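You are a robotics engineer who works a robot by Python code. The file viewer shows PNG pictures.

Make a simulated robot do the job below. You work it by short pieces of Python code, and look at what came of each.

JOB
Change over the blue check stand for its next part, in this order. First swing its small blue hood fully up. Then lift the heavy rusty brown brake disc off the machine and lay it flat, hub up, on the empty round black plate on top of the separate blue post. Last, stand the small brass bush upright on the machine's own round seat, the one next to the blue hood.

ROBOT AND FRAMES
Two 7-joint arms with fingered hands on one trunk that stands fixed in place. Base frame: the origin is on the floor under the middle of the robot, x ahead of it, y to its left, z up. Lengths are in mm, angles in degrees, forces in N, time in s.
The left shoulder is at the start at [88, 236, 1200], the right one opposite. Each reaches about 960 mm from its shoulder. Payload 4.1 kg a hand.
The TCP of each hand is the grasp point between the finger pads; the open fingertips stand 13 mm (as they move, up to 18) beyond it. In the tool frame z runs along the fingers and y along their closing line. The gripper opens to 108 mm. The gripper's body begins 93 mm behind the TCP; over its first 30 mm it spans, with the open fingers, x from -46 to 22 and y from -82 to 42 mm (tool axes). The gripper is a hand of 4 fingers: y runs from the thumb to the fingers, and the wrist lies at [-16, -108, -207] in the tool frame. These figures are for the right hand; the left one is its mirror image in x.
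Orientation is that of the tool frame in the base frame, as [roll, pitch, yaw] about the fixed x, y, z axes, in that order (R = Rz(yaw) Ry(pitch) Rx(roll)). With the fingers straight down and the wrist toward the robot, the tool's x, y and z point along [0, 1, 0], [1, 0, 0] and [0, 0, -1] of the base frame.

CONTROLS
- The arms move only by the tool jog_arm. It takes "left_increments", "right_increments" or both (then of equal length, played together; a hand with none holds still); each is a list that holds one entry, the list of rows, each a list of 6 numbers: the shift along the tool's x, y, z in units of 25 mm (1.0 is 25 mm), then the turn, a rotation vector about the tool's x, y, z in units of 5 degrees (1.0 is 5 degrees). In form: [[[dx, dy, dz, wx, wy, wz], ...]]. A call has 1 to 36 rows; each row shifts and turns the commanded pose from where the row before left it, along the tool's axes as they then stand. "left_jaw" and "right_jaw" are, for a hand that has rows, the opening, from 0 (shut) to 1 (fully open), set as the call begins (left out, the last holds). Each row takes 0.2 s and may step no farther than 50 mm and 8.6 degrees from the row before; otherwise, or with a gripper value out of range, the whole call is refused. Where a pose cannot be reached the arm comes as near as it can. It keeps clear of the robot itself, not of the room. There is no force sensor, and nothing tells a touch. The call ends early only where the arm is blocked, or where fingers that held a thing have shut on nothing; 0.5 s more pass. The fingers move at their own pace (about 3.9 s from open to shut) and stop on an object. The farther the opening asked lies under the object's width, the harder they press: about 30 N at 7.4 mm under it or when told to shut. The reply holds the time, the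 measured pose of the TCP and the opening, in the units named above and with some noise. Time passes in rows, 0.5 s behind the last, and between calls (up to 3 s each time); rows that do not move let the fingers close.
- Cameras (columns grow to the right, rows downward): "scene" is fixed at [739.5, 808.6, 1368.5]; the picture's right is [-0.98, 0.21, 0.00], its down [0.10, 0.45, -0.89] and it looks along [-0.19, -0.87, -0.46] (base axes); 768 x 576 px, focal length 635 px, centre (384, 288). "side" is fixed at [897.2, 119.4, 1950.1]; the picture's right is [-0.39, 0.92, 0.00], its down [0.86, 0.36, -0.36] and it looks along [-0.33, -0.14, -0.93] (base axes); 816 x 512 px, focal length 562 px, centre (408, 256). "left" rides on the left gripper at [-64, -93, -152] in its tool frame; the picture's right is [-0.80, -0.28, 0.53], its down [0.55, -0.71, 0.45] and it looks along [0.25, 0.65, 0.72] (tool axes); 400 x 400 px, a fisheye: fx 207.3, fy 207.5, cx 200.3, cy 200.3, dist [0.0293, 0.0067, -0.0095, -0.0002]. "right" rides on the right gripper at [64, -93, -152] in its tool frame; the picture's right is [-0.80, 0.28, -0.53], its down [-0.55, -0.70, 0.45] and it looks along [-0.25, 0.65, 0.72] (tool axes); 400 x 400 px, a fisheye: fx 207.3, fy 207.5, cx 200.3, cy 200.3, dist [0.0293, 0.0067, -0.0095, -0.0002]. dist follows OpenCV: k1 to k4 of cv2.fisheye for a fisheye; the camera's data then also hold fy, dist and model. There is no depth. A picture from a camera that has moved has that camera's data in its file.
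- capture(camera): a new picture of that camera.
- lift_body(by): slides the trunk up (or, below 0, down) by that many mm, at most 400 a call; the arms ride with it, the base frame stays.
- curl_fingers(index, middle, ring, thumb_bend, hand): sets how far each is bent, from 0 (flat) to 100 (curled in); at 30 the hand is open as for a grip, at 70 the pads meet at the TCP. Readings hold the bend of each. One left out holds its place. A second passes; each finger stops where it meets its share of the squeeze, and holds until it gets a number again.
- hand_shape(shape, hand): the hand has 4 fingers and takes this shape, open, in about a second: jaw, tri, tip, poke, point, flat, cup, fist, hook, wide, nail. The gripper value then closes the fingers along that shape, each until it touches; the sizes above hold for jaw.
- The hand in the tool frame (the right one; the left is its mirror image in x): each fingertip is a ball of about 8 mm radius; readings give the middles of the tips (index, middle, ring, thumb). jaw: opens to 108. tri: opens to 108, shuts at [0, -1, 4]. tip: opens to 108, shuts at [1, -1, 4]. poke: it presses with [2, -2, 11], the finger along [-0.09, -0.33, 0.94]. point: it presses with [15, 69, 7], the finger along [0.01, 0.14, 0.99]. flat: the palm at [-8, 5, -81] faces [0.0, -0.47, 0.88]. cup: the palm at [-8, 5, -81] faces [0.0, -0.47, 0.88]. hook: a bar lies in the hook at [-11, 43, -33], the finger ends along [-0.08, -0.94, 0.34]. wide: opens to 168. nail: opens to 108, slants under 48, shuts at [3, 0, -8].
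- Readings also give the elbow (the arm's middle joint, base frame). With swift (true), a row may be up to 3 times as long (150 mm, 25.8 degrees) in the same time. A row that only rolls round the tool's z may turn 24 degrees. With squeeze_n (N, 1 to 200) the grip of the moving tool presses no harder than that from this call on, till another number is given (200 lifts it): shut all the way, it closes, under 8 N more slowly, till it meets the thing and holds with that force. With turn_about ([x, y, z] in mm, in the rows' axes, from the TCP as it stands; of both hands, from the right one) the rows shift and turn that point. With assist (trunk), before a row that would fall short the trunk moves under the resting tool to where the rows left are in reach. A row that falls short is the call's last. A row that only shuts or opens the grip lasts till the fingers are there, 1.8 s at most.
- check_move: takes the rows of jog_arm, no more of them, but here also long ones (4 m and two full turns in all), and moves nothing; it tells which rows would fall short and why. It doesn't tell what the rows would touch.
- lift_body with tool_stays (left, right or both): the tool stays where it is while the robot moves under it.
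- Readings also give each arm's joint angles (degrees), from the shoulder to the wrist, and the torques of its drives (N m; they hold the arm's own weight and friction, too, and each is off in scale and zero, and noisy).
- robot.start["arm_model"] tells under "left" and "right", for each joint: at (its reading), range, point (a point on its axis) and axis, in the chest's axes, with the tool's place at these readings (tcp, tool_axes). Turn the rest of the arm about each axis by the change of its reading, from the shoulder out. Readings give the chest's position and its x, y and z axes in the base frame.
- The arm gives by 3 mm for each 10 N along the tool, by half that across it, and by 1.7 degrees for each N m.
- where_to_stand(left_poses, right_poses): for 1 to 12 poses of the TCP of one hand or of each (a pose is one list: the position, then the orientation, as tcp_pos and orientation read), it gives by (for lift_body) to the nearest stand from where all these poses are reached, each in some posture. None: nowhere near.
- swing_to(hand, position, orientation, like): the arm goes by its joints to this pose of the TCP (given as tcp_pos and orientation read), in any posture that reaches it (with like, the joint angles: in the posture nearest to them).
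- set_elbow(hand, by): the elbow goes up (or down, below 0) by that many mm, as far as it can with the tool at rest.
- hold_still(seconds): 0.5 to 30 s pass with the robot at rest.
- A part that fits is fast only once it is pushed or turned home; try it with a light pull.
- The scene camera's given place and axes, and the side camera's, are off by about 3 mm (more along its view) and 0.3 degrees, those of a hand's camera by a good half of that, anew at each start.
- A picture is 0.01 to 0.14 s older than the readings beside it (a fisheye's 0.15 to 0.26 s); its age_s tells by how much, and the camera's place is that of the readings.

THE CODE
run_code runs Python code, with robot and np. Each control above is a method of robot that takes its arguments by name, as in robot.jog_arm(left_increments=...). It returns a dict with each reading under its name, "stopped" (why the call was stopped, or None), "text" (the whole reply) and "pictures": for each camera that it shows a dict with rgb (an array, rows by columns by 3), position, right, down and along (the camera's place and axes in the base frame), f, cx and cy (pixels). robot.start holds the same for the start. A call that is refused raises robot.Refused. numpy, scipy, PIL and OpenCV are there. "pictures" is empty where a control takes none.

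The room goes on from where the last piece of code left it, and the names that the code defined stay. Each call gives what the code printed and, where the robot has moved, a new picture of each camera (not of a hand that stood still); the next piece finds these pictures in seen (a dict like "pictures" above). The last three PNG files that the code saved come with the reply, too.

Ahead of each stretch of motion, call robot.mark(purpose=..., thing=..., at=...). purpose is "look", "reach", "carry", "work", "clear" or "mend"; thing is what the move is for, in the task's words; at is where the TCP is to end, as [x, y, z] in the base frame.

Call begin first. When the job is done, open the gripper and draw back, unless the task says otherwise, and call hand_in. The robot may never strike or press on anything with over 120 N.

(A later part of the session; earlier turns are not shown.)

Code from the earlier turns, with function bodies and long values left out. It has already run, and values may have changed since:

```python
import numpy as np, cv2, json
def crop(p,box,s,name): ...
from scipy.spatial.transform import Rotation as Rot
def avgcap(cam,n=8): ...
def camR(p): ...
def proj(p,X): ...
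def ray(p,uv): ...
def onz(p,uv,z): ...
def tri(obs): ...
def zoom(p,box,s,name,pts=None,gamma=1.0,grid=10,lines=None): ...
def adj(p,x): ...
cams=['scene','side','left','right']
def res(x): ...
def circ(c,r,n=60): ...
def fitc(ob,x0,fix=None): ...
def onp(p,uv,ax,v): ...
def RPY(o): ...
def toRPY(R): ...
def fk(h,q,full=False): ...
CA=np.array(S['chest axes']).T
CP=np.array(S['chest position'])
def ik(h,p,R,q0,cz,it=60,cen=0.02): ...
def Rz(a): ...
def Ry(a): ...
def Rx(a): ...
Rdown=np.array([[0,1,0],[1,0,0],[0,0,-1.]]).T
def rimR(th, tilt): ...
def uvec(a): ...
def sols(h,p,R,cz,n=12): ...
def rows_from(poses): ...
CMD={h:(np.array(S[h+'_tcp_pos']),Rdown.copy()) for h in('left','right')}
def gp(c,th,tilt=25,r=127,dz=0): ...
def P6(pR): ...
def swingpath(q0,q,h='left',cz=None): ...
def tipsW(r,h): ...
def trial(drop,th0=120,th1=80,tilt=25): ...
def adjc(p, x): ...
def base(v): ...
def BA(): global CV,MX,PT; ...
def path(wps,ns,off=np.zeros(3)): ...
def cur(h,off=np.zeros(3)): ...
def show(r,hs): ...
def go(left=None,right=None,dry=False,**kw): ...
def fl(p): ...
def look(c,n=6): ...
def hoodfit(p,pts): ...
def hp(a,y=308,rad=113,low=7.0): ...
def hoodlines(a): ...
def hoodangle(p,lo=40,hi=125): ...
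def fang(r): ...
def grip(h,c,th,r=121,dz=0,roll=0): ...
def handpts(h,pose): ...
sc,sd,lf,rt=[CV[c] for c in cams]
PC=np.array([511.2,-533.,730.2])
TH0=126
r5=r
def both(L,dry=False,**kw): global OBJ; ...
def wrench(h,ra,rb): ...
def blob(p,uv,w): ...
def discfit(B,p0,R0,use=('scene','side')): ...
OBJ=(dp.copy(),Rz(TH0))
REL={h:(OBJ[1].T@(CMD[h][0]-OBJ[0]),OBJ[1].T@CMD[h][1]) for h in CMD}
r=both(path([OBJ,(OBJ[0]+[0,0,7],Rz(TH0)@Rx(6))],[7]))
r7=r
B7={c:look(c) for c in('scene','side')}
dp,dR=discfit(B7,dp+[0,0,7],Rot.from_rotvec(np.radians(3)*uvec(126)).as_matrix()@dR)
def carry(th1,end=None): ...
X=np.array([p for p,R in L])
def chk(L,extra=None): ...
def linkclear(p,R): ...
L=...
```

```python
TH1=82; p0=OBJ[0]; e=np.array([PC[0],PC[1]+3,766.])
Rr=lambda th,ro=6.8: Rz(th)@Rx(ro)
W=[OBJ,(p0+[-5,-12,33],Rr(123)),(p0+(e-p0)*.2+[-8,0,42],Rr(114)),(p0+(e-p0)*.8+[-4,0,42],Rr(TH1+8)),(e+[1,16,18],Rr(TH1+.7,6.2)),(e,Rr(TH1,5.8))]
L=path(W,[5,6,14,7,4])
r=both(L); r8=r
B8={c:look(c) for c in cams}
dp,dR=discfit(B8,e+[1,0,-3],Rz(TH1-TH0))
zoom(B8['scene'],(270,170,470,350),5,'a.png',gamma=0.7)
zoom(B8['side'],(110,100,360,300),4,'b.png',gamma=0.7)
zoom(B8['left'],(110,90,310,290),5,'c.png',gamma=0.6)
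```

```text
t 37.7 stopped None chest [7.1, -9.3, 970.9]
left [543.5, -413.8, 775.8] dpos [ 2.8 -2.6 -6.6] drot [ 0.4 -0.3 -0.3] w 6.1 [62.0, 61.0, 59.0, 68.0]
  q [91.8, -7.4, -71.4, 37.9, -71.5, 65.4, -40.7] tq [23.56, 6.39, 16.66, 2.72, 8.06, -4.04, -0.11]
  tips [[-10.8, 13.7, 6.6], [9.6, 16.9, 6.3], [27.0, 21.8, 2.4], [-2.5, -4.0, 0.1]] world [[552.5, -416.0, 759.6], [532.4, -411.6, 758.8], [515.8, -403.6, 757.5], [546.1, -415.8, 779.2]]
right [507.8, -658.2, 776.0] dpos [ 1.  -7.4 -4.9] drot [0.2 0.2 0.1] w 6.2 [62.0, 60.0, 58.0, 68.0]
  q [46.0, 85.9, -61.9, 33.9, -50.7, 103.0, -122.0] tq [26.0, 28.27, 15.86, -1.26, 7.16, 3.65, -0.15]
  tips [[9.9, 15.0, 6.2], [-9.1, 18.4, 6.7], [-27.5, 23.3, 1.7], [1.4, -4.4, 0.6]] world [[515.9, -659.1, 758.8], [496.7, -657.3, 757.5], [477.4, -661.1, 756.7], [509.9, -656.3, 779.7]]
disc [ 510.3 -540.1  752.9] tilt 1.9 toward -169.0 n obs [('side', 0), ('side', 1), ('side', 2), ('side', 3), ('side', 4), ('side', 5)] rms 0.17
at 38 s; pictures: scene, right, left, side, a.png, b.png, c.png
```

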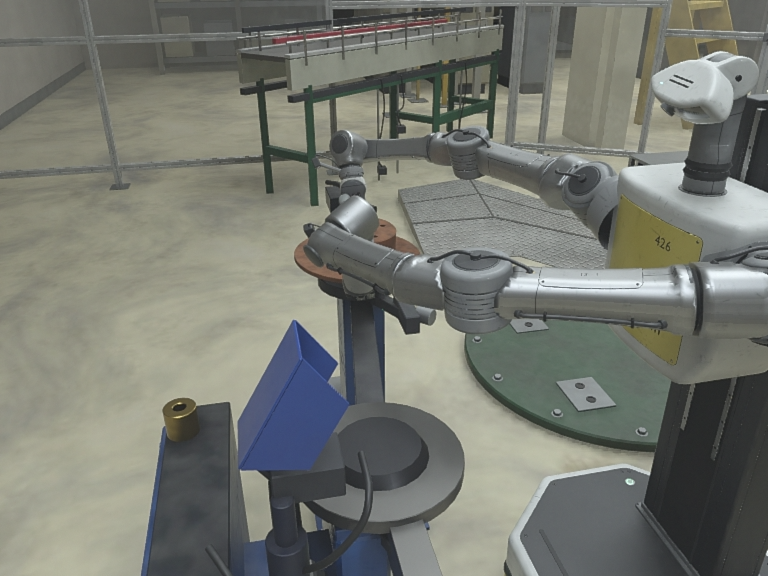

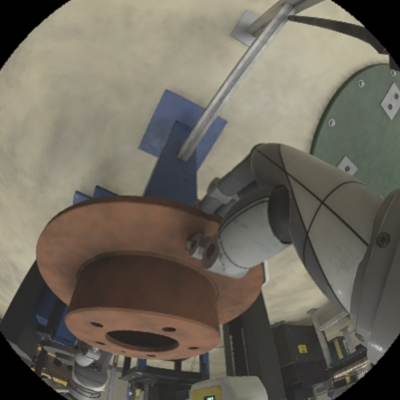

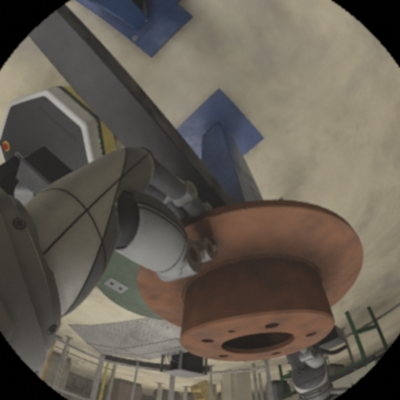

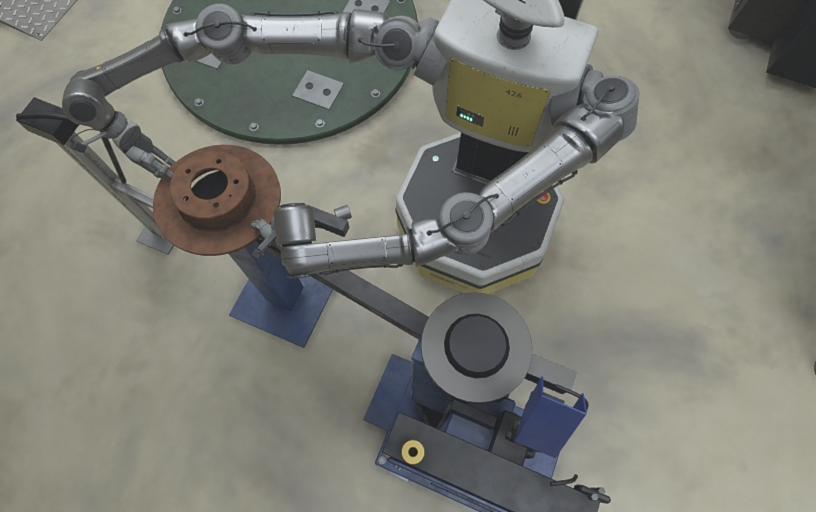

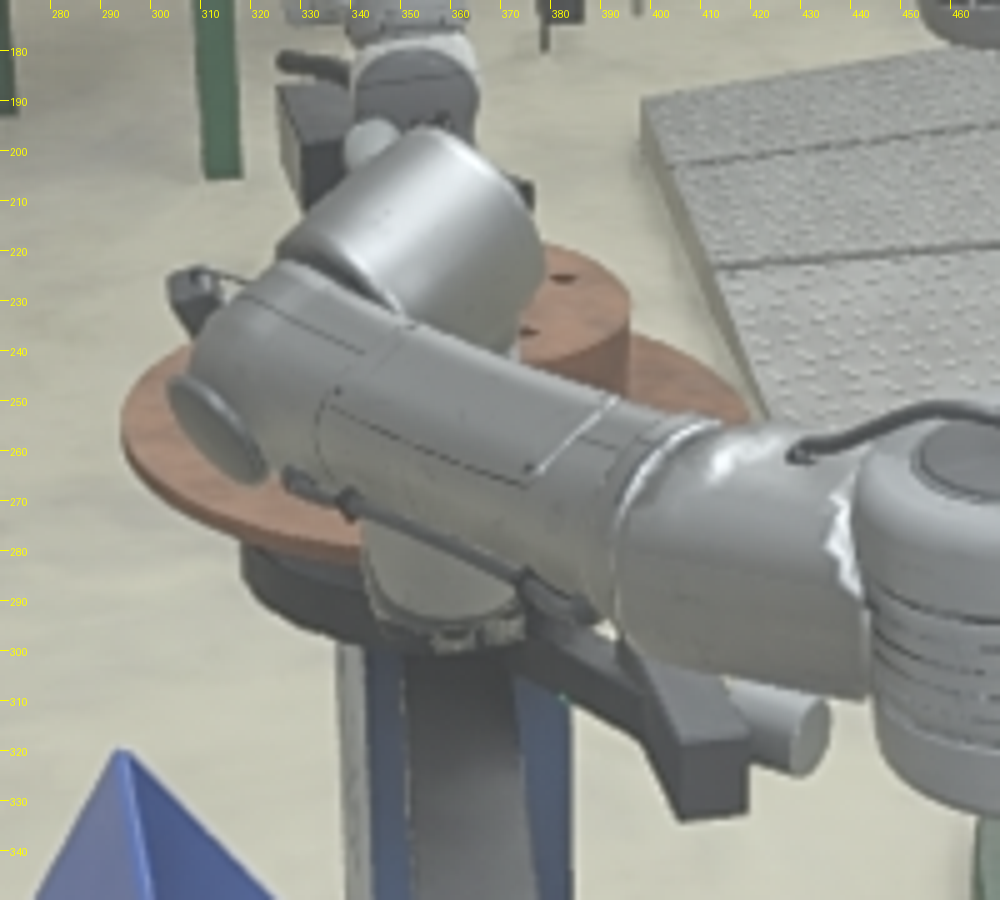

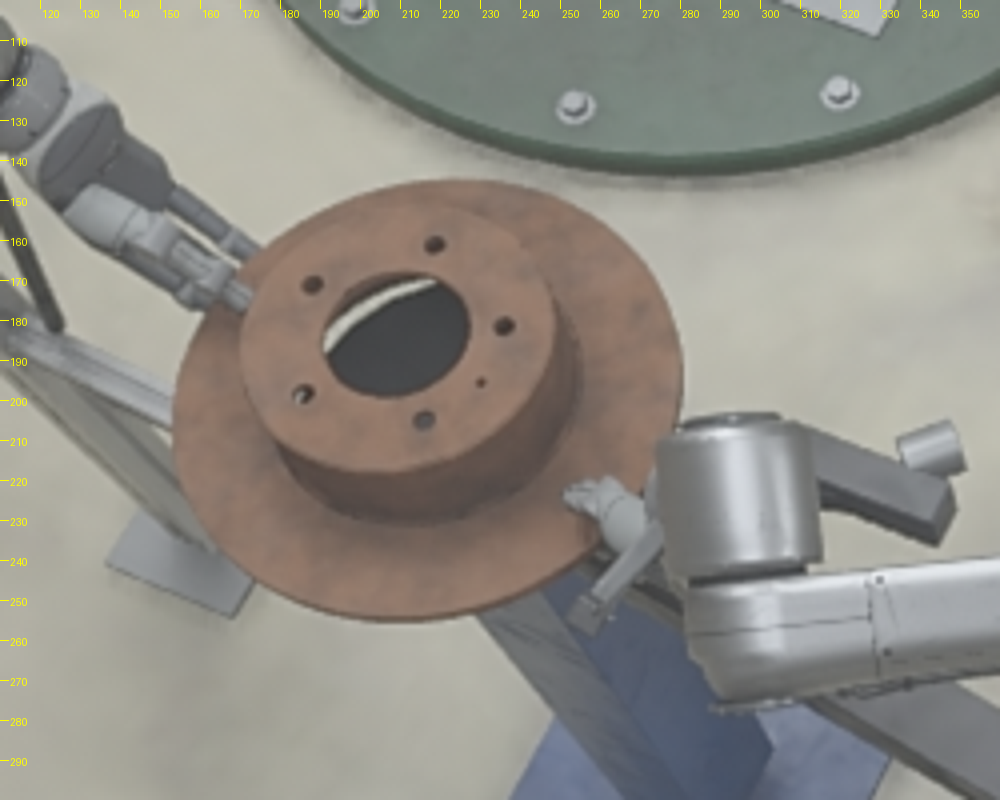

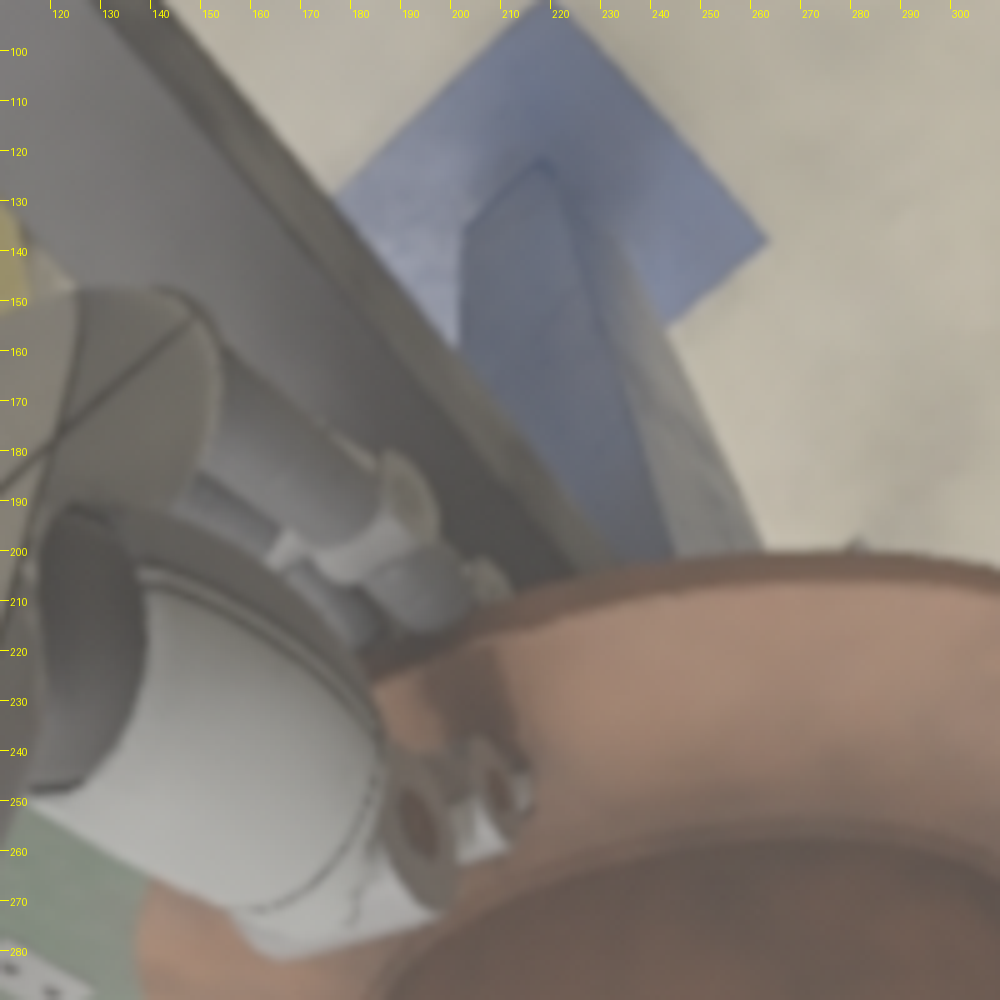

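```python
p0=OBJ[0]
L=path([OBJ,(p0+[-1.5,1,-37],Rr(TH1,5.8)),(p0+[0,-2,-53],Rr(TH1,0.8))],[8,6])
r=both(L); r9=r
B9={c:look(c) for c in cams}
dp,dR=discfit(B9,np.array([512,-533,725.]),Rz(TH1-TH0),use=('side',))
for h in CMD: print(h,wrench(h,r8,r9))
ov=np.r_[circ([511.2,-533,733],147.4,37),circ([511.2,-533,795],41,19)]
zoom(B9['scene'],(270,170,470,350),5,'a.png',gamma=0.7,pts=ov)
zoom(B9['side'],(110,100,360,300),4,'b.png',gamma=0.7,pts=ov)
```

```text
t 41.0 stopped None chest [2.8, -1.6, 968.5]
left [540.6, -412.3, 737.9] dpos [1.4 0.7 7.4] drot [-0.7  0.1 -0.2] w 7.2 [65.0, 65.0, 64.0, 66.0]
  q [96.5, -5.7, -94.9, 42.6, -49.5, 49.4, -45.5] tq [14.01, 2.66, 6.73, -1.96, 2.03, -1.06, 0.04]
  tips [[-7.3, 11.8, 6.4], [8.7, 12.7, 6.4], [26.9, 15.3, 1.4], [-1.0, -8.2, 0.0]] world [[547.4, -415.0, 724.5], [531.6, -412.4, 723.9], [514.4, -404.2, 723.5], [541.3, -415.4, 745.5]]
right [502.5, -656.5, 739.6] dpos [-3.  -3.9 10.6] drot [ 0.3  0.3 -0.3] w 6.5 [64.0, 64.0, 63.0, 66.0]
  q [38.9, 85.0, -59.3, 36.0, -46.7, 95.5, -125.6] tq [12.55, 16.38, 6.49, -0.01, 1.47, 0.19, -0.04]
  tips [[10.5, 12.3, 5.7], [-8.2, 14.2, 6.1], [-27.4, 17.9, 0.2], [1.8, -6.9, -0.6]] world [[512.7, -657.2, 725.9], [494.2, -654.9, 724.3], [474.1, -658.9, 723.4], [504.7, -654.8, 746.2]]
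disc [ 513.2 -530.3  729. ] tilt 2.9 toward -108.0 n obs [('side', 0), ('side', 1), ('side', 2), ('side', 3), ('side', 4), ('side', 5)] rms 0.34
left [ 12.5 -12.3 -29.1]
right [  1.   -1.9 -31.7]
at 41 s; pictures: scene, right, left, side, a.png, b.png
```

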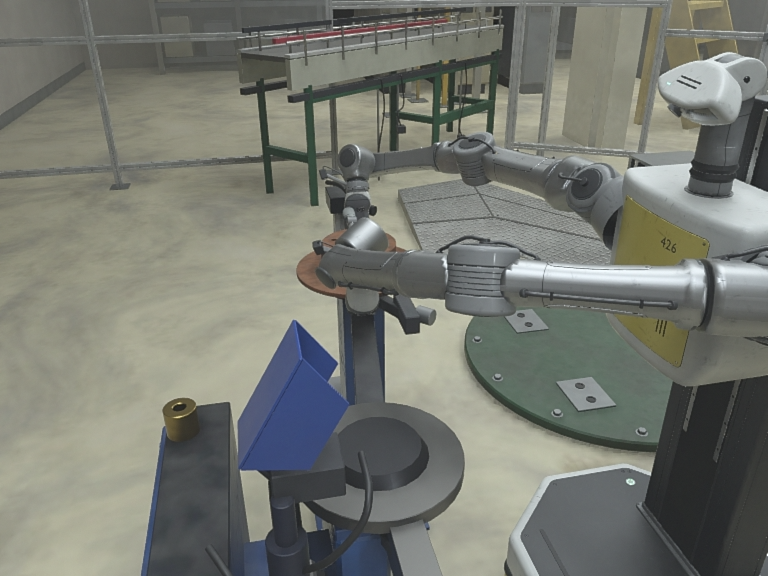

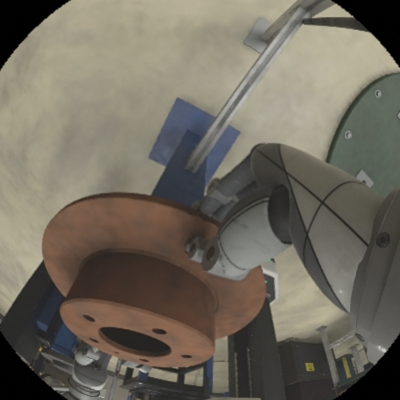

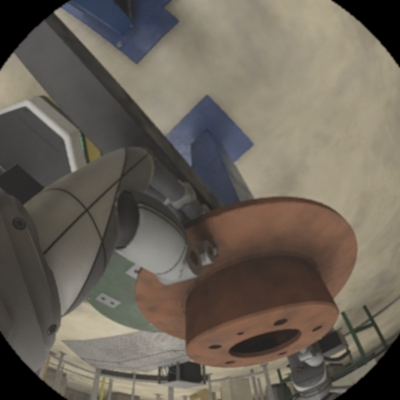

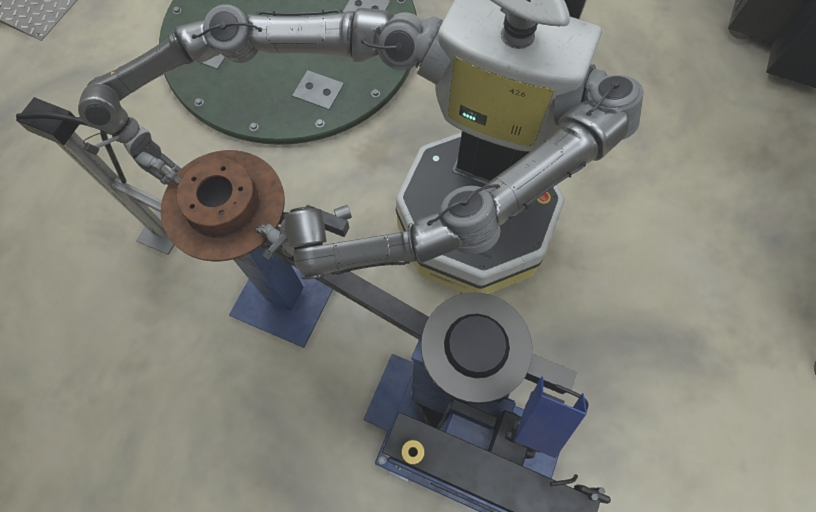

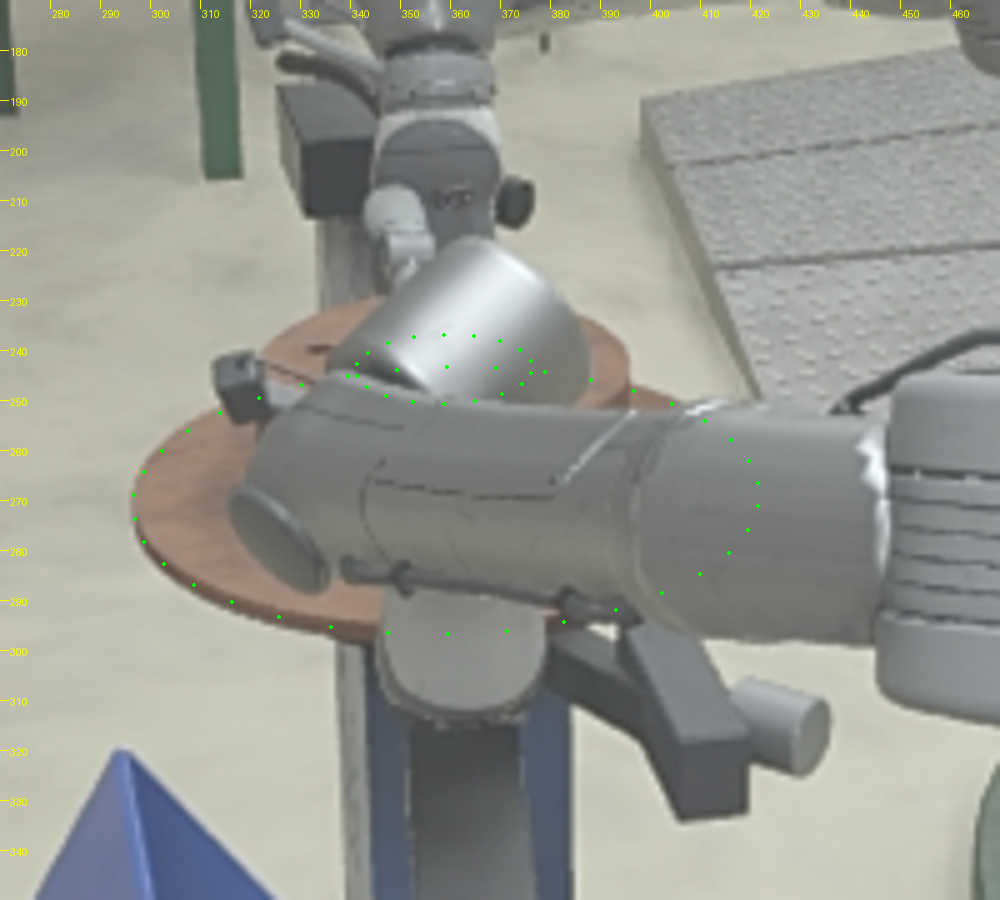

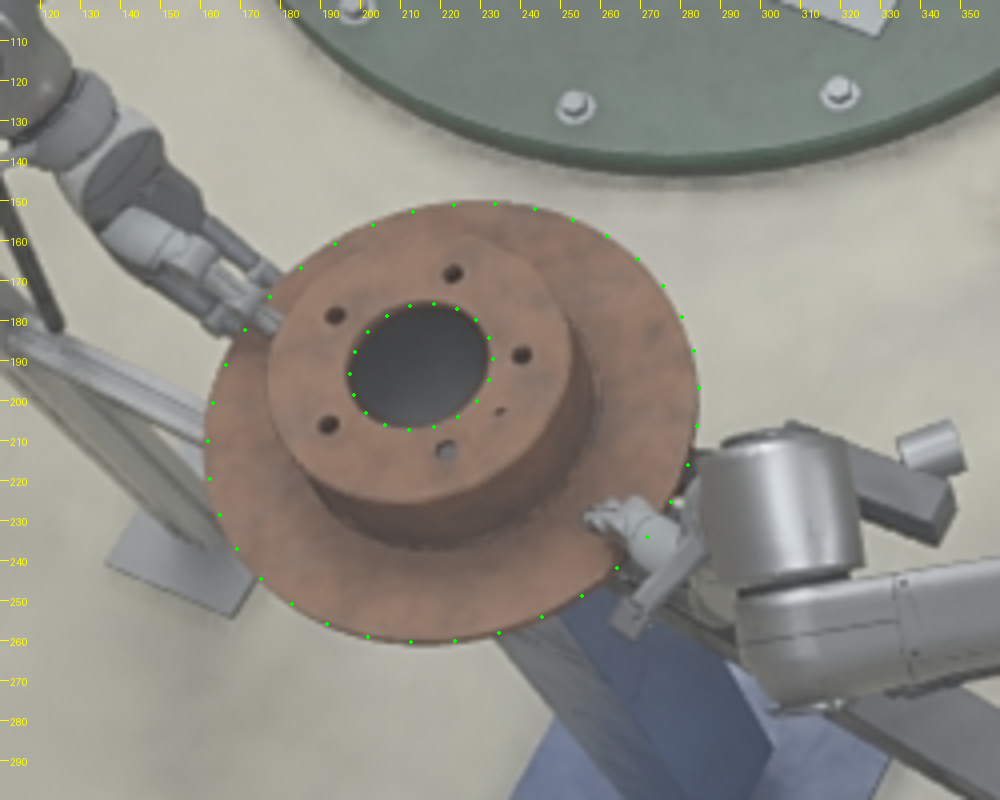

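```python
zoom(B9['scene'],(300,385,480,545),6,'a.png',gamma=0.7)
zoom(B9['side'],(405,280,545,415),7,'b.png',gamma=0.7)
BU=np.array([857.8,109.,864.5])
hl=hoodlines(59.3); HP=np.concatenate([np.linspace(a,b,8) for a,b in zip(hl[5:-1],hl[6:])])
def armclear(q,cz=971):
    P_,T_,pts,axs=fk('left',q,True); pts=pts@CA.T+[CP[0],CP[1],cz]; el,wr=pts[3],pts[5]; best=1e9
    for s in np.linspace(0,1,18):
        c=el+(wr-el)*s; rad=50 if s<.45 else 50+(s-.45)/.55*32
        best=min(best,np.linalg.norm(HP-c,axis=1).min()-rad)
    return best,el,wr
for yaw in (-10,10,25,40,50):
    for q3 in (-45,-70,-95):
        qq,e,m,pts=ik('left',BU-[0,0,18],Rz(yaw)@Rdown,[85,25,q3,50,-70,70,-100],971,cen=0)
        print(yaw,qq,round(e,1),round(m),armclear(qq))
```

```text
-10 [  89.7   33.8  -68.1   39.8 -100.7   61.  -164.1] 0.0 8 (np.float64(7.274068652097881), array([ 466.7,  307.4, 1025.3]), array([ 754.1,  143.7, 1053.4]))
-10 [  92.9   34.6  -78.9   39.7  -91.3   57.2 -163.7] 0.0 8 (np.float64(8.904326452228887), array([ 465.1,  306.4, 1042.2]), array([ 754.1,  143.7, 1053.4]))
-10 [  96.1   35.   -89.7   39.8  -81.6   53.4 -163.9] 0.0 8 (np.float64(10.859028252017708), array([ 463.2,  303.4, 1058.6]), array([ 754.1,  143.7, 1053.4]))
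10 [  94.    31.5  -75.4   40.  -107.6   66.3 -138.5] 0.0 33 (np.float64(39.28389345284421), array([ 468.3,  284.3, 1045.6]), array([ 748.4,  106.1, 1053.4]))
10 [  97.5   31.8  -86.9   39.6  -97.6   62.2 -137.7] 0.0 34 (np.float64(42.43849498374912), array([ 466. ,  280.1, 1063.6]), array([ 748.4,  106.1, 1053.4]))
10 [ 100.9   31.7  -97.8   39.5  -87.8   58.3 -137.6] 0.0 34 (np.float64(46.14752094339836), array([ 463.5,  274.1, 1079.5]), array([ 748.4,  106.1, 1053.4]))
25 [  96.8   27.4  -79.7   35.1 -109.9   72.3 -124.2] 0.0 33 (np.float64(65.38214361301492), array([ 470.1,  252.2, 1054.4]), array([ 752.9,   77.9, 1053.4]))
25 [ 100.    27.3  -91.3   34.6  -99.4   68.6 -123.4] 0.0 33 (np.float64(69.39824859821569), array([ 467.8,  247. , 1069.4]), array([ 752.9,   77.9, 1053.4]))
25 [ 103.    26.9 -102.4   34.4  -89.1   65.  -123.2] 0.0 32 (np.float64(72.77658977036506), array([ 465.2,  240.5, 1082.6]), array([ 752.9,   77.9, 1053.4]))
40 [  99.    20.7  -82.5   24.4 -110.8   78.4 -114.6] 0.0 22 (np.float64(95.53530113803323), array([ 469.8,  205.2, 1054.1]), array([ 764.5,   51.8, 1053.4]))
40 [ 101.2   20.4  -94.5   23.8  -99.2   75.7 -114.2] 0.0 22 (np.float64(98.08975458416027), array([ 468.1,  200.8, 1062.5]), array([ 764.5,   51.8, 1053.4]))
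40 [ 103.3   20.  -106.    23.6  -88.    73.1 -114.1] 0.0 22 (np.float64(100.57053469971304), array([ 466.3,  196.4, 1070. ]), array([ 764.5,   51.8, 1053.4]))
50 [ 100.3   11.9  -83.4    7.2 -111.1   81.  -114. ] 0.0 5 (np.float64(125.81691484411986), array([ 462.6,  146.7, 1044.1]), array([ 775.9,   36.5, 1053.4]))
50 [ 101.    11.6  -96.     6.6  -98.4   80.1 -114.1] 0.0 5 (np.float64(126.08693086880128), array([ 462.7,  145.6, 1041.5]), array([ 775.9,   36.5, 1053.4]))
50 [ 101.6   11.4 -108.     6.5  -86.3   79.3 -114.1] 0.0 5 (np.float64(125.59643175556569), array([ 463.1,  146.5, 1039.4]), array([ 775.9,   36.5, 1053.4]))
at 41 s; pictures: a.png, b.png
```

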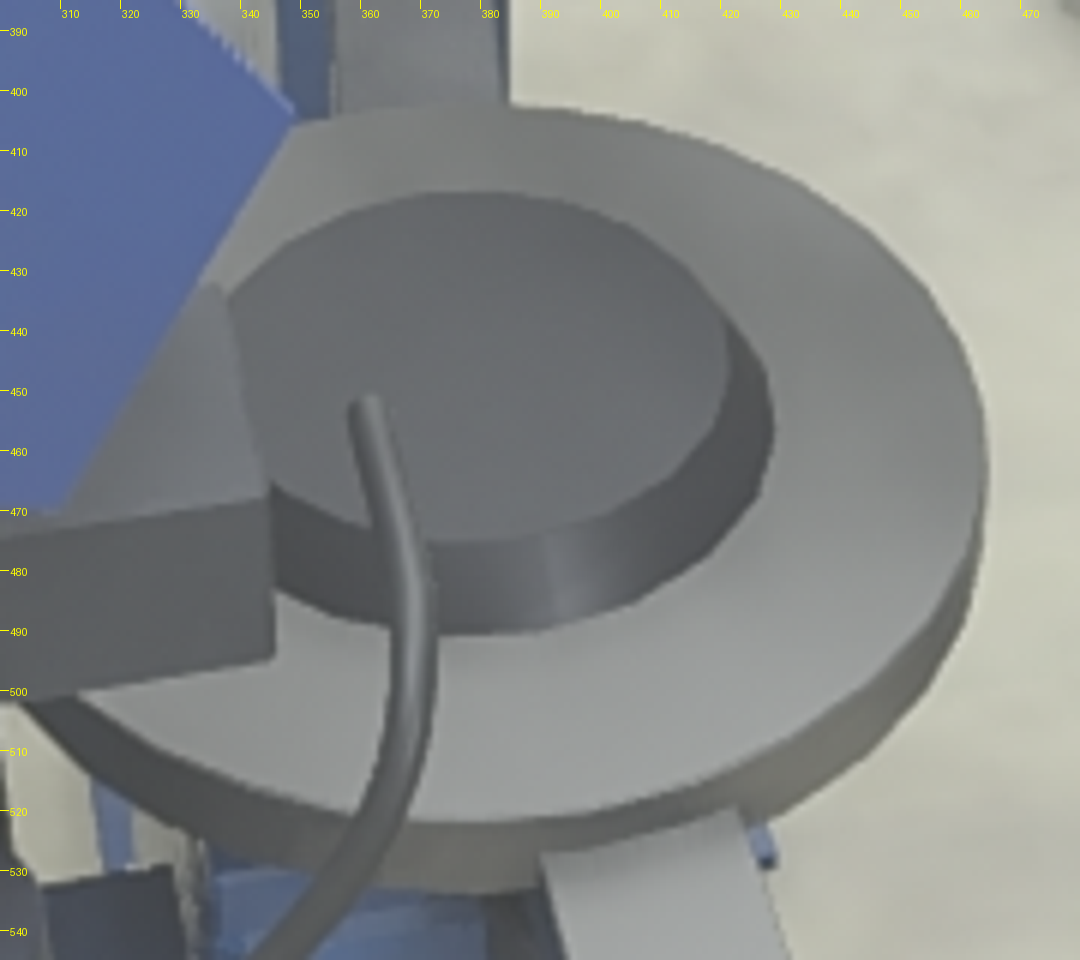

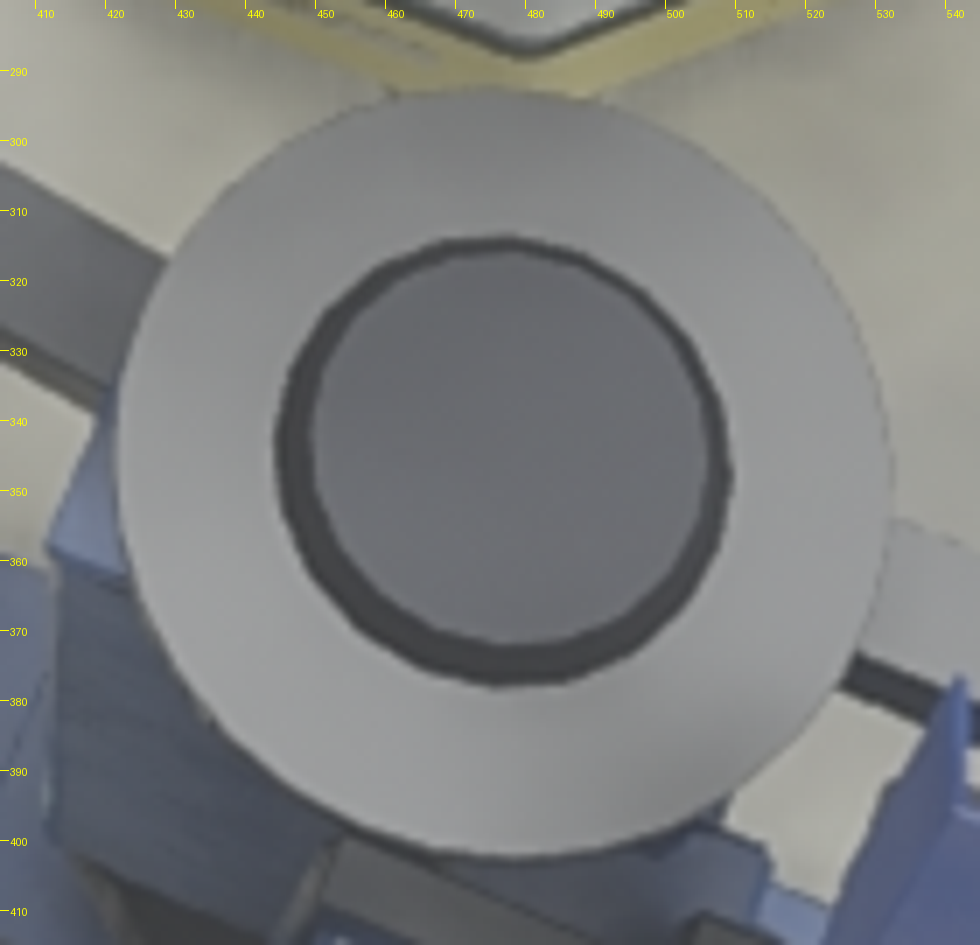

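```python
print('boss',fitc([(sd,(449.5,343)),(sd,(506.3,345)),(sd,(477,315.8)),(sd,(478,372)),(sc,(421.5,444)),(sc,(378,416.6)),(sc,(378,475)),(sc,(338,434.5))],[605,149,790,60]))
print('seat',fitc([(sd,(421.5,344)),(sd,(532.5,349)),(sd,(476,292.3)),(sd,(479,402.2)),(sc,(464.7,462)),(sc,(378,402)),(sc,(378,522))],[605,149,775,118]))
robot.mark(purpose='clear',thing='heavy rusty brown brake disc',at=fl(CMD['left'][0]+44*uvec(TH1)))
a={h:path([cur(h),(CMD[h][0]+[0,0,dz],CMD[h][1])],[4]) for h,dz in(('left',4),('right',4))}
r=go(**a,left_jaw=0.26,right_jaw=0.26); r10=r
s=look('side',4); dp,dR=discfit({'side':s},np.array([512,-533,725.]),Rz(TH1-TH0),use=('side',))
```

```text
boss (array([605.5, 149.6, 791.4,  59.1]), array([-0.1,  0.1,  0.3, -0.1, -0.1, -0.2, -0.1,  0.1]))
seat (array([605. , 149.6, 772.2, 117.6]), array([-0.2, -0.1,  0.1, -0.1, -0.1,  0.2,  0.2]))
t 43.5 stopped None chest [4.0, -3.4, 968.9]
left [540.7, -413.6, 733.3] dpos [ 1.5 -0.6 -1.2] drot [-0.1  0.1 -0.2] w 29.3 [60.0, 59.0, 59.0, 59.0]
  q [96.6, -6.3, -95.2, 41.9, -49.6, 49.8, -45.2] tq [13.85, 6.4, 6.34, -3.27, 1.63, -0.58, -0.01]
  tips [[-8.3, 20.6, 4.0], [9.0, 22.0, 3.9], [26.3, 22.0, 1.2], [1.2, -22.8, 3.0]] world [[549.2, -410.8, 712.6], [532.1, -407.7, 711.6], [515.4, -402.8, 712.9], [538.2, -424.6, 753.4]]
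right [505.7, -654.8, 733.2] dpos [ 0.2 -2.2  0.2] drot [-0.  -0.1  0. ] w 28.0 [60.0, 59.0, 60.0, 59.0]
  q [38.2, 85.3, -59.0, 37.4, -46.6, 94.3, -125.5] tq [12.81, 21.2, 7.19, -2.67, 1.71, 0.12, 0.1]
  tips [[9.0, 20.8, 4.5], [-9.0, 22.4, 3.9], [-29.0, 22.9, 0.0], [-0.4, -21.6, 3.0]] world [[513.9, -659.6, 712.1], [495.9, -658.2, 711.1], [475.5, -659.2, 712.3], [507.0, -644.0, 752.1]]
disc [ 513.1 -530.3  728.7] tilt 3.0 toward -108.0 n obs [('side', 0), ('side', 1), ('side', 2), ('side', 3), ('side', 4), ('side', 5)] rms 0.35
at 44 s; pictures: scene, right, left, side
```

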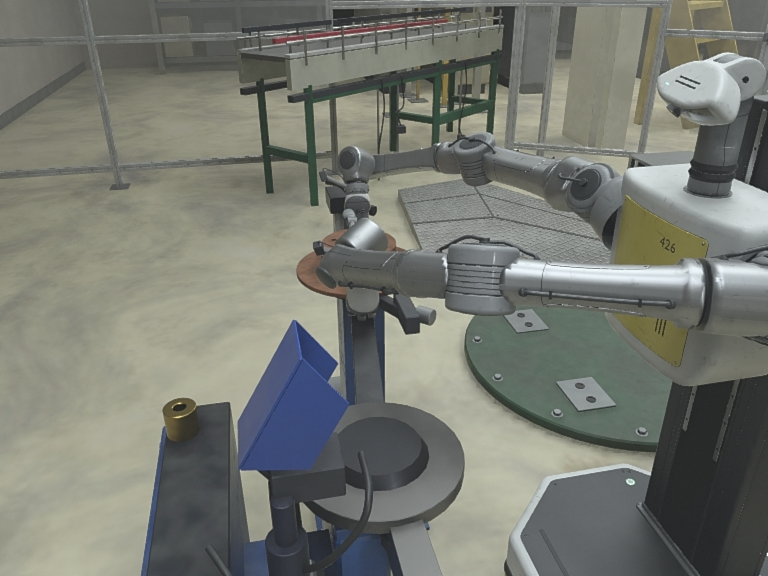

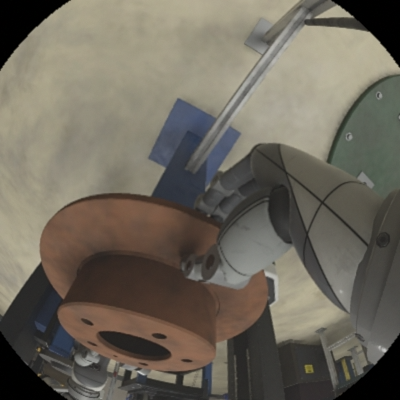

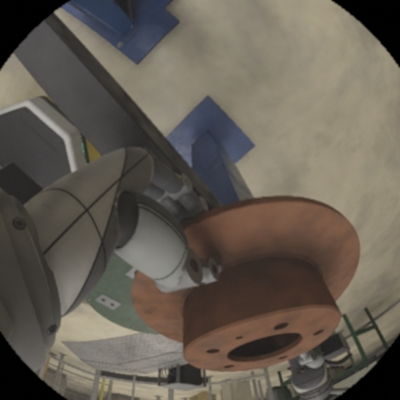

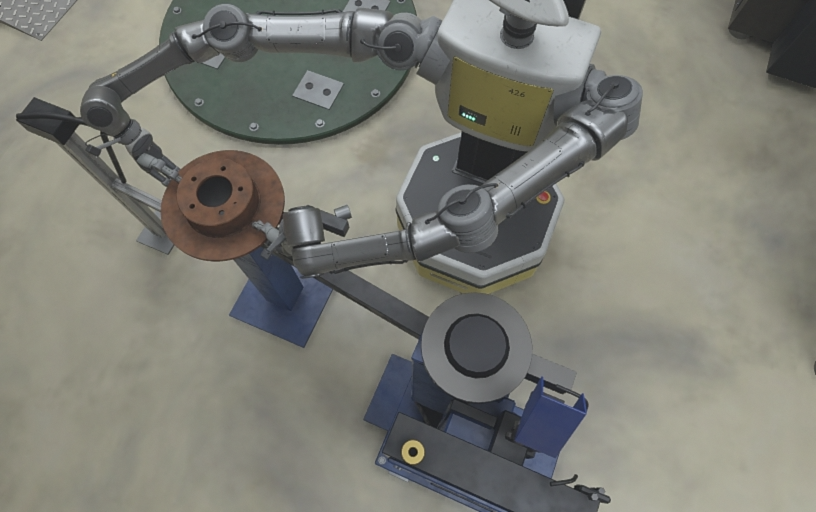

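```python
pl_,Rl_=CMD['left']; pr_,Rr_=CMD['right']
Ll=path([cur('left'),(pl_+44*uvec(TH1-3)+[0,0,1],Rl_),((566,-300,815),rimR(76,34))],[5,6])
Lr=path([cur('right'),(pr_-42*uvec(TH1-3),Rr_),((465,-705,850),rimR(256,40))],[5,6])
robot.mark(purpose='clear',thing='heavy rusty brown brake disc',at=fl(Ll[-1][0]))
r=go(left=Ll,right=Lr)
if r and not r['stopped']:
    RB=Rz(25)@Rdown
    robot.mark(purpose='reach',thing='small brass bush',at=fl(BU-[0,0,15]))
    robot.hand_shape(shape='tri',hand='left')
    L=path([cur('left'),((712,-80,915),rimR(50,66)),(BU+[0,0,45],RB)],[10,11])
    go(left=L,dry=True)
    qq=r['left_joint angles']
    for p,R in L[::3]: qq,e,m,pts=ik('left',p,R,qq,971,it=15,cen=0.005); print(qq,round(armclear(qq)[0]))
    r=go(left=L,left_jaw=0.66); r11=r
    print(r['left_elbow'],armclear(r['left_joint angles']))
```

```text
t 46.9 stopped None chest [3.9, -3.1, 968.9]
left [567.7, -301.0, 813.9] dpos [ 1.7 -1.  -1.1] drot [-0.   0.2  0.2] w 28.5 [60.0, 60.0, 59.0, 59.0]
  q [105.5, 9.0, -95.0, 54.9, -51.3, 63.8, -46.3] tq [15.0, 7.65, 6.87, -4.27, 1.56, -0.49, 0.09]
  tips [[-8.3, 20.6, 4.0], [8.5, 20.6, 5.3], [26.3, 22.0, 1.2], [1.2, -22.8, 3.0]] world [[577.6, -295.0, 794.5], [561.1, -292.1, 793.9], [544.8, -283.8, 795.1], [563.0, -315.5, 831.2]]
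right [466.9, -704.4, 851.0] dpos [1.9 0.6 1. ] drot [ 0.2  0.  -0.1] w 28.0 [60.0, 59.0, 60.0, 59.0]
  q [46.1, 101.8, -59.0, 50.2, -58.8, 93.3, -113.5] tq [9.79, 19.0, 8.76, -2.41, 1.62, -0.06, -0.03]
  tips [[9.0, 20.8, 4.5], [-9.0, 22.4, 3.9], [-29.0, 22.9, 0.0], [-0.4, -21.6, 3.0]] world [[473.2, -716.1, 832.1], [455.4, -713.2, 831.3], [435.2, -711.5, 833.5], [470.5, -688.7, 865.7]]
left 21 max step 37.73149377263137 5.471213088898241
every row is in reach
left fingertips at the last pose, as now bent (base frame): [[915.0, 125.0, 904.0], [910.0, 142.0, 905.0], [839.0, 129.0, 964.0], [801.0, 89.0, 907.0]]
[105.1   8.4 -94.8  53.9 -51.7  64.3 -46.8] 215
[107.1  10.5 -95.2  51.1 -52.4  71.2 -53.4] 215
[111.1  13.3 -98.2  42.7 -55.5  84.  -70.5] 223
[ 113.5   14.1 -102.9   32.2  -61.5   91.5  -90.7] 225
[ 113.    17.2 -105.6   31.   -67.9   87.9 -103.2] 202
[ 111.5   21.9 -107.1   31.9  -74.4   79.5 -114.7] 155
[ 109.3   25.2 -107.3   31.   -79.2   71.3 -124.4] 110
[ 108.    26.4 -106.5   30.   -81.4   67.8 -128.7] 90
t 52.5 stopped None chest [4.8, -3.9, 971.4]
left [858.7, 108.6, 909.2] dpos [ 0.9 -0.4 -0.3] drot [0.2 0.3 0. ] w 71.8 [44.0, 43.0, 95.0, 44.0]
  q [109.6, 26.9, -111.1, 31.4, -77.2, 66.8, -128.3] tq [18.26, 6.84, 3.84, -6.47, 0.51, -0.81, 0.18]
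  tips [[-9.9, 42.9, 5.4], [8.7, 43.8, 3.9], [26.8, -8.2, -60.1], [4.9, -42.9, 3.4]] world [[901.7, 117.8, 903.6], [894.7, 135.0, 905.2], [840.3, 129.2, 969.5], [817.7, 94.9, 906.0]]
[455.1, 231.0, 1116.5] (np.float64(91.50599842418913), array([ 454.1,  229.8, 1122. ]), array([ 750.2,   79.6, 1121.2]))
at 53 s; pictures: scene, right, left, side
```

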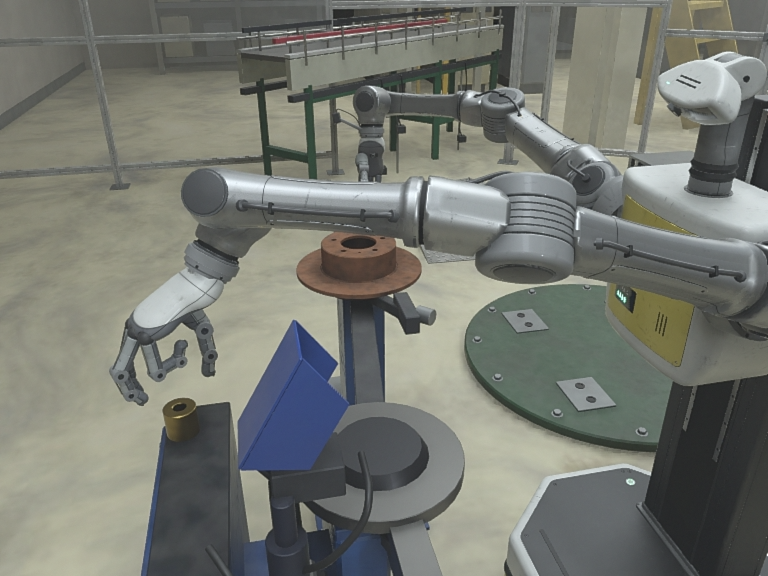

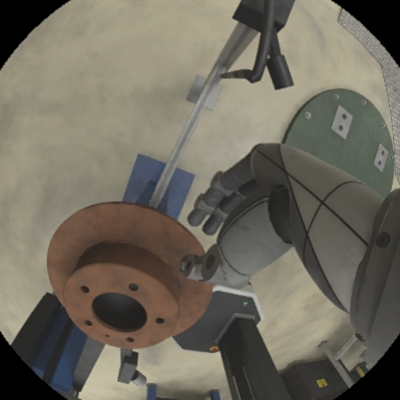

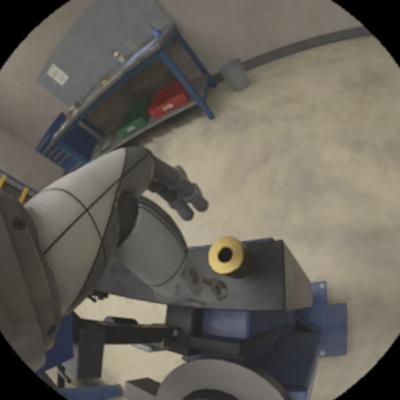

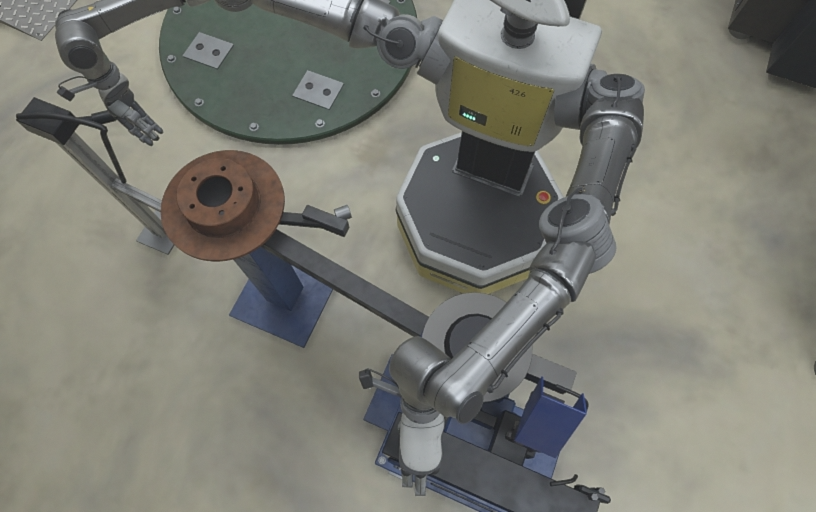

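```python
B={c:look(c) for c in cams}
ovb=np.r_[circ(BU,21.3,19),[BU]]
zoom(B['left'],(160,170,290,310),7,'a.png',pts=np.r_[ovb,tipsW(r,'left')])
print(onz(B['left'],(226,255),864.5))
zoom(B['scene'],(90,310,240,450),6,'b.png',pts=np.r_[ovb,tipsW(r,'left')])
zoom(B['scene'],(285,215,440,320),7,'c.png',pts=ov)
```

```text
[857.4 107.9 864.5]
at 53 s; pictures: a.png, b.png, c.png
```

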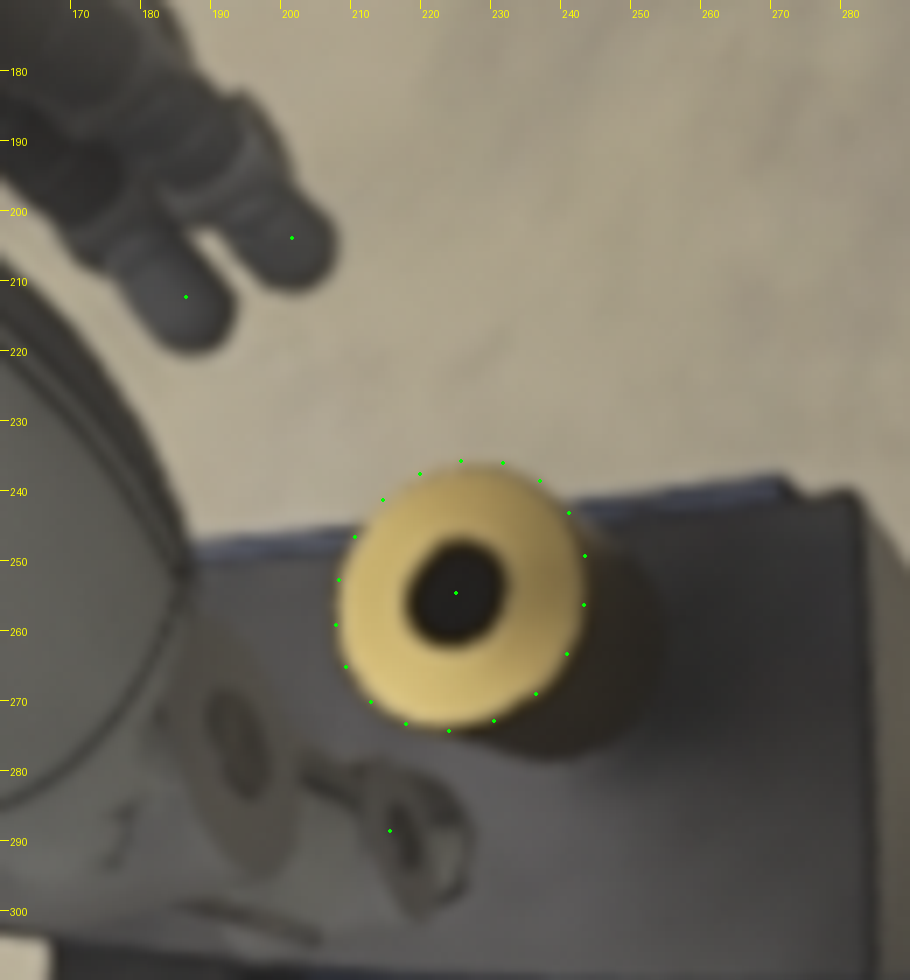

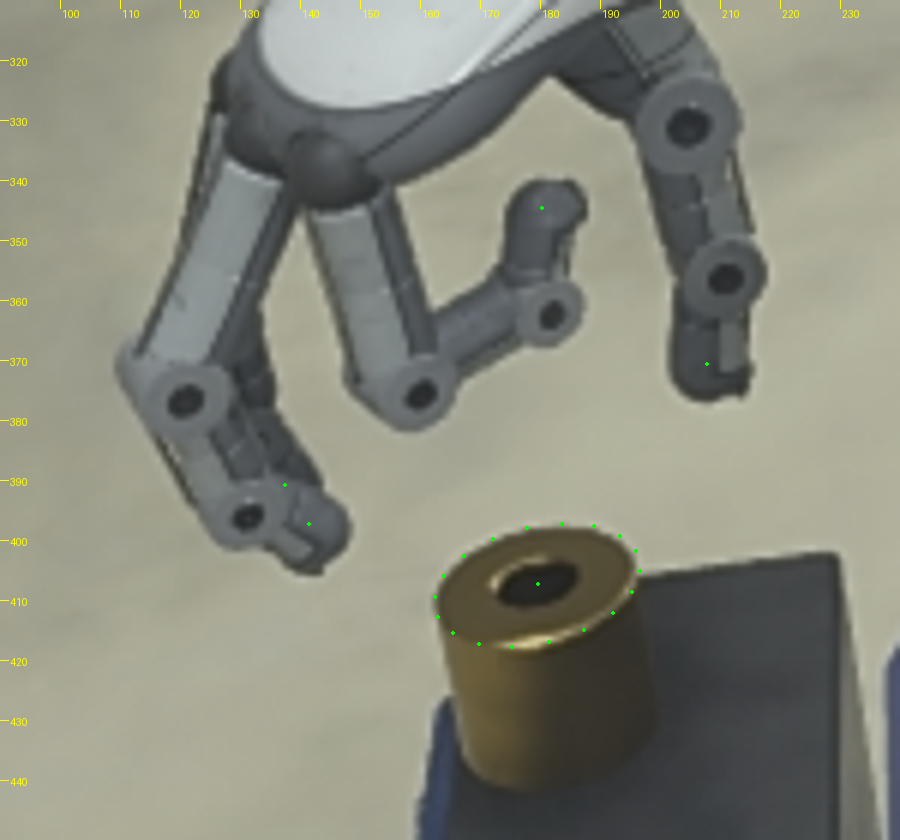

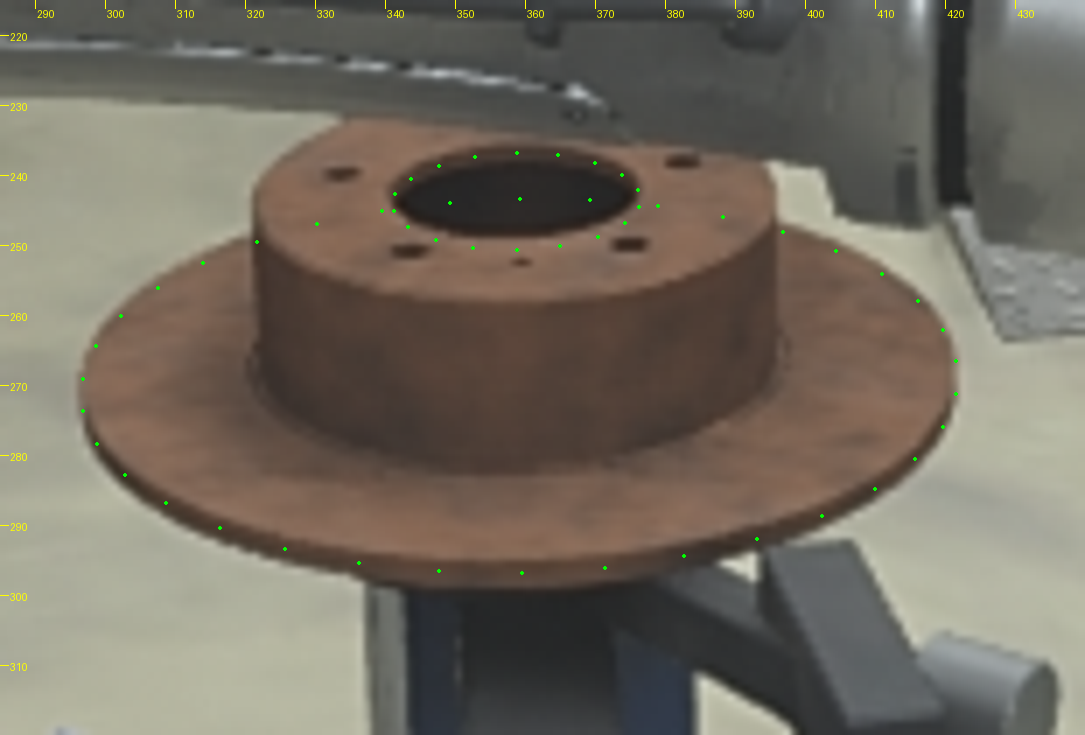

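```python
G=np.array([857.2,109.0,850.])
r=go(left=path([cur('left'),(G,RB)],[6]))
if r and not r['stopped'] and np.linalg.norm(np.array(r['left_tcp_pos'])-G)<4:
    r=go(left=[CMD['left']]*2,left_jaw=0.0,squeeze_n=20); r12=r
B={c:look(c) for c in('left','scene')}
zoom(B['left'],(140,150,270,290),7,'a.png',pts=ovb)
zoom(B['scene'],(100,340,250,470),6,'b.png',pts=ovb)
```

```text
t 54.2 stopped None chest [4.9, -3.8, 971.4]
left [858.8, 109.4, 850.6] dpos [1.6 0.4 0.6] drot [0.2 0.3 0.1] w 71.8 [44.0, 43.0, 95.0, 44.0]
  q [106.3, 27.0, -112.3, 35.9, -79.8, 62.3, -123.0] tq [18.33, 7.08, 4.25, -6.47, 0.43, -0.72, 0.17]
  tips [[-9.9, 42.9, 5.4], [8.7, 43.8, 3.9], [26.8, -8.2, -60.1], [4.9, -42.9, 3.4]] world [[901.8, 118.7, 845.0], [894.8, 135.9, 846.6], [840.3, 130.0, 910.9], [817.9, 95.6, 847.4]]
t 56.5 stopped None chest [4.9, -3.8, 971.4]
left [857.9, 110.7, 848.5] dpos [ 0.7  1.7 -1.5] drot [0.2 0.2 0.1] w 32.8 [58.0, 59.0, 98.0, 56.0]
  q [106.3, 27.1, -112.3, 36.2, -79.8, 62.2, -122.8] tq [18.81, 6.64, 4.65, -6.36, 0.73, -0.79, 0.19]
  tips [[-9.9, 24.2, 4.3], [9.9, 23.0, 4.3], [27.0, -7.8, -65.3], [2.5, -25.7, 3.0]] world [[884.0, 112.0, 844.1], [874.5, 129.4, 844.2], [839.6, 131.6, 914.0], [833.6, 102.1, 845.6]]
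at 56 s; pictures: scene, left, side, a.png, b.png
```

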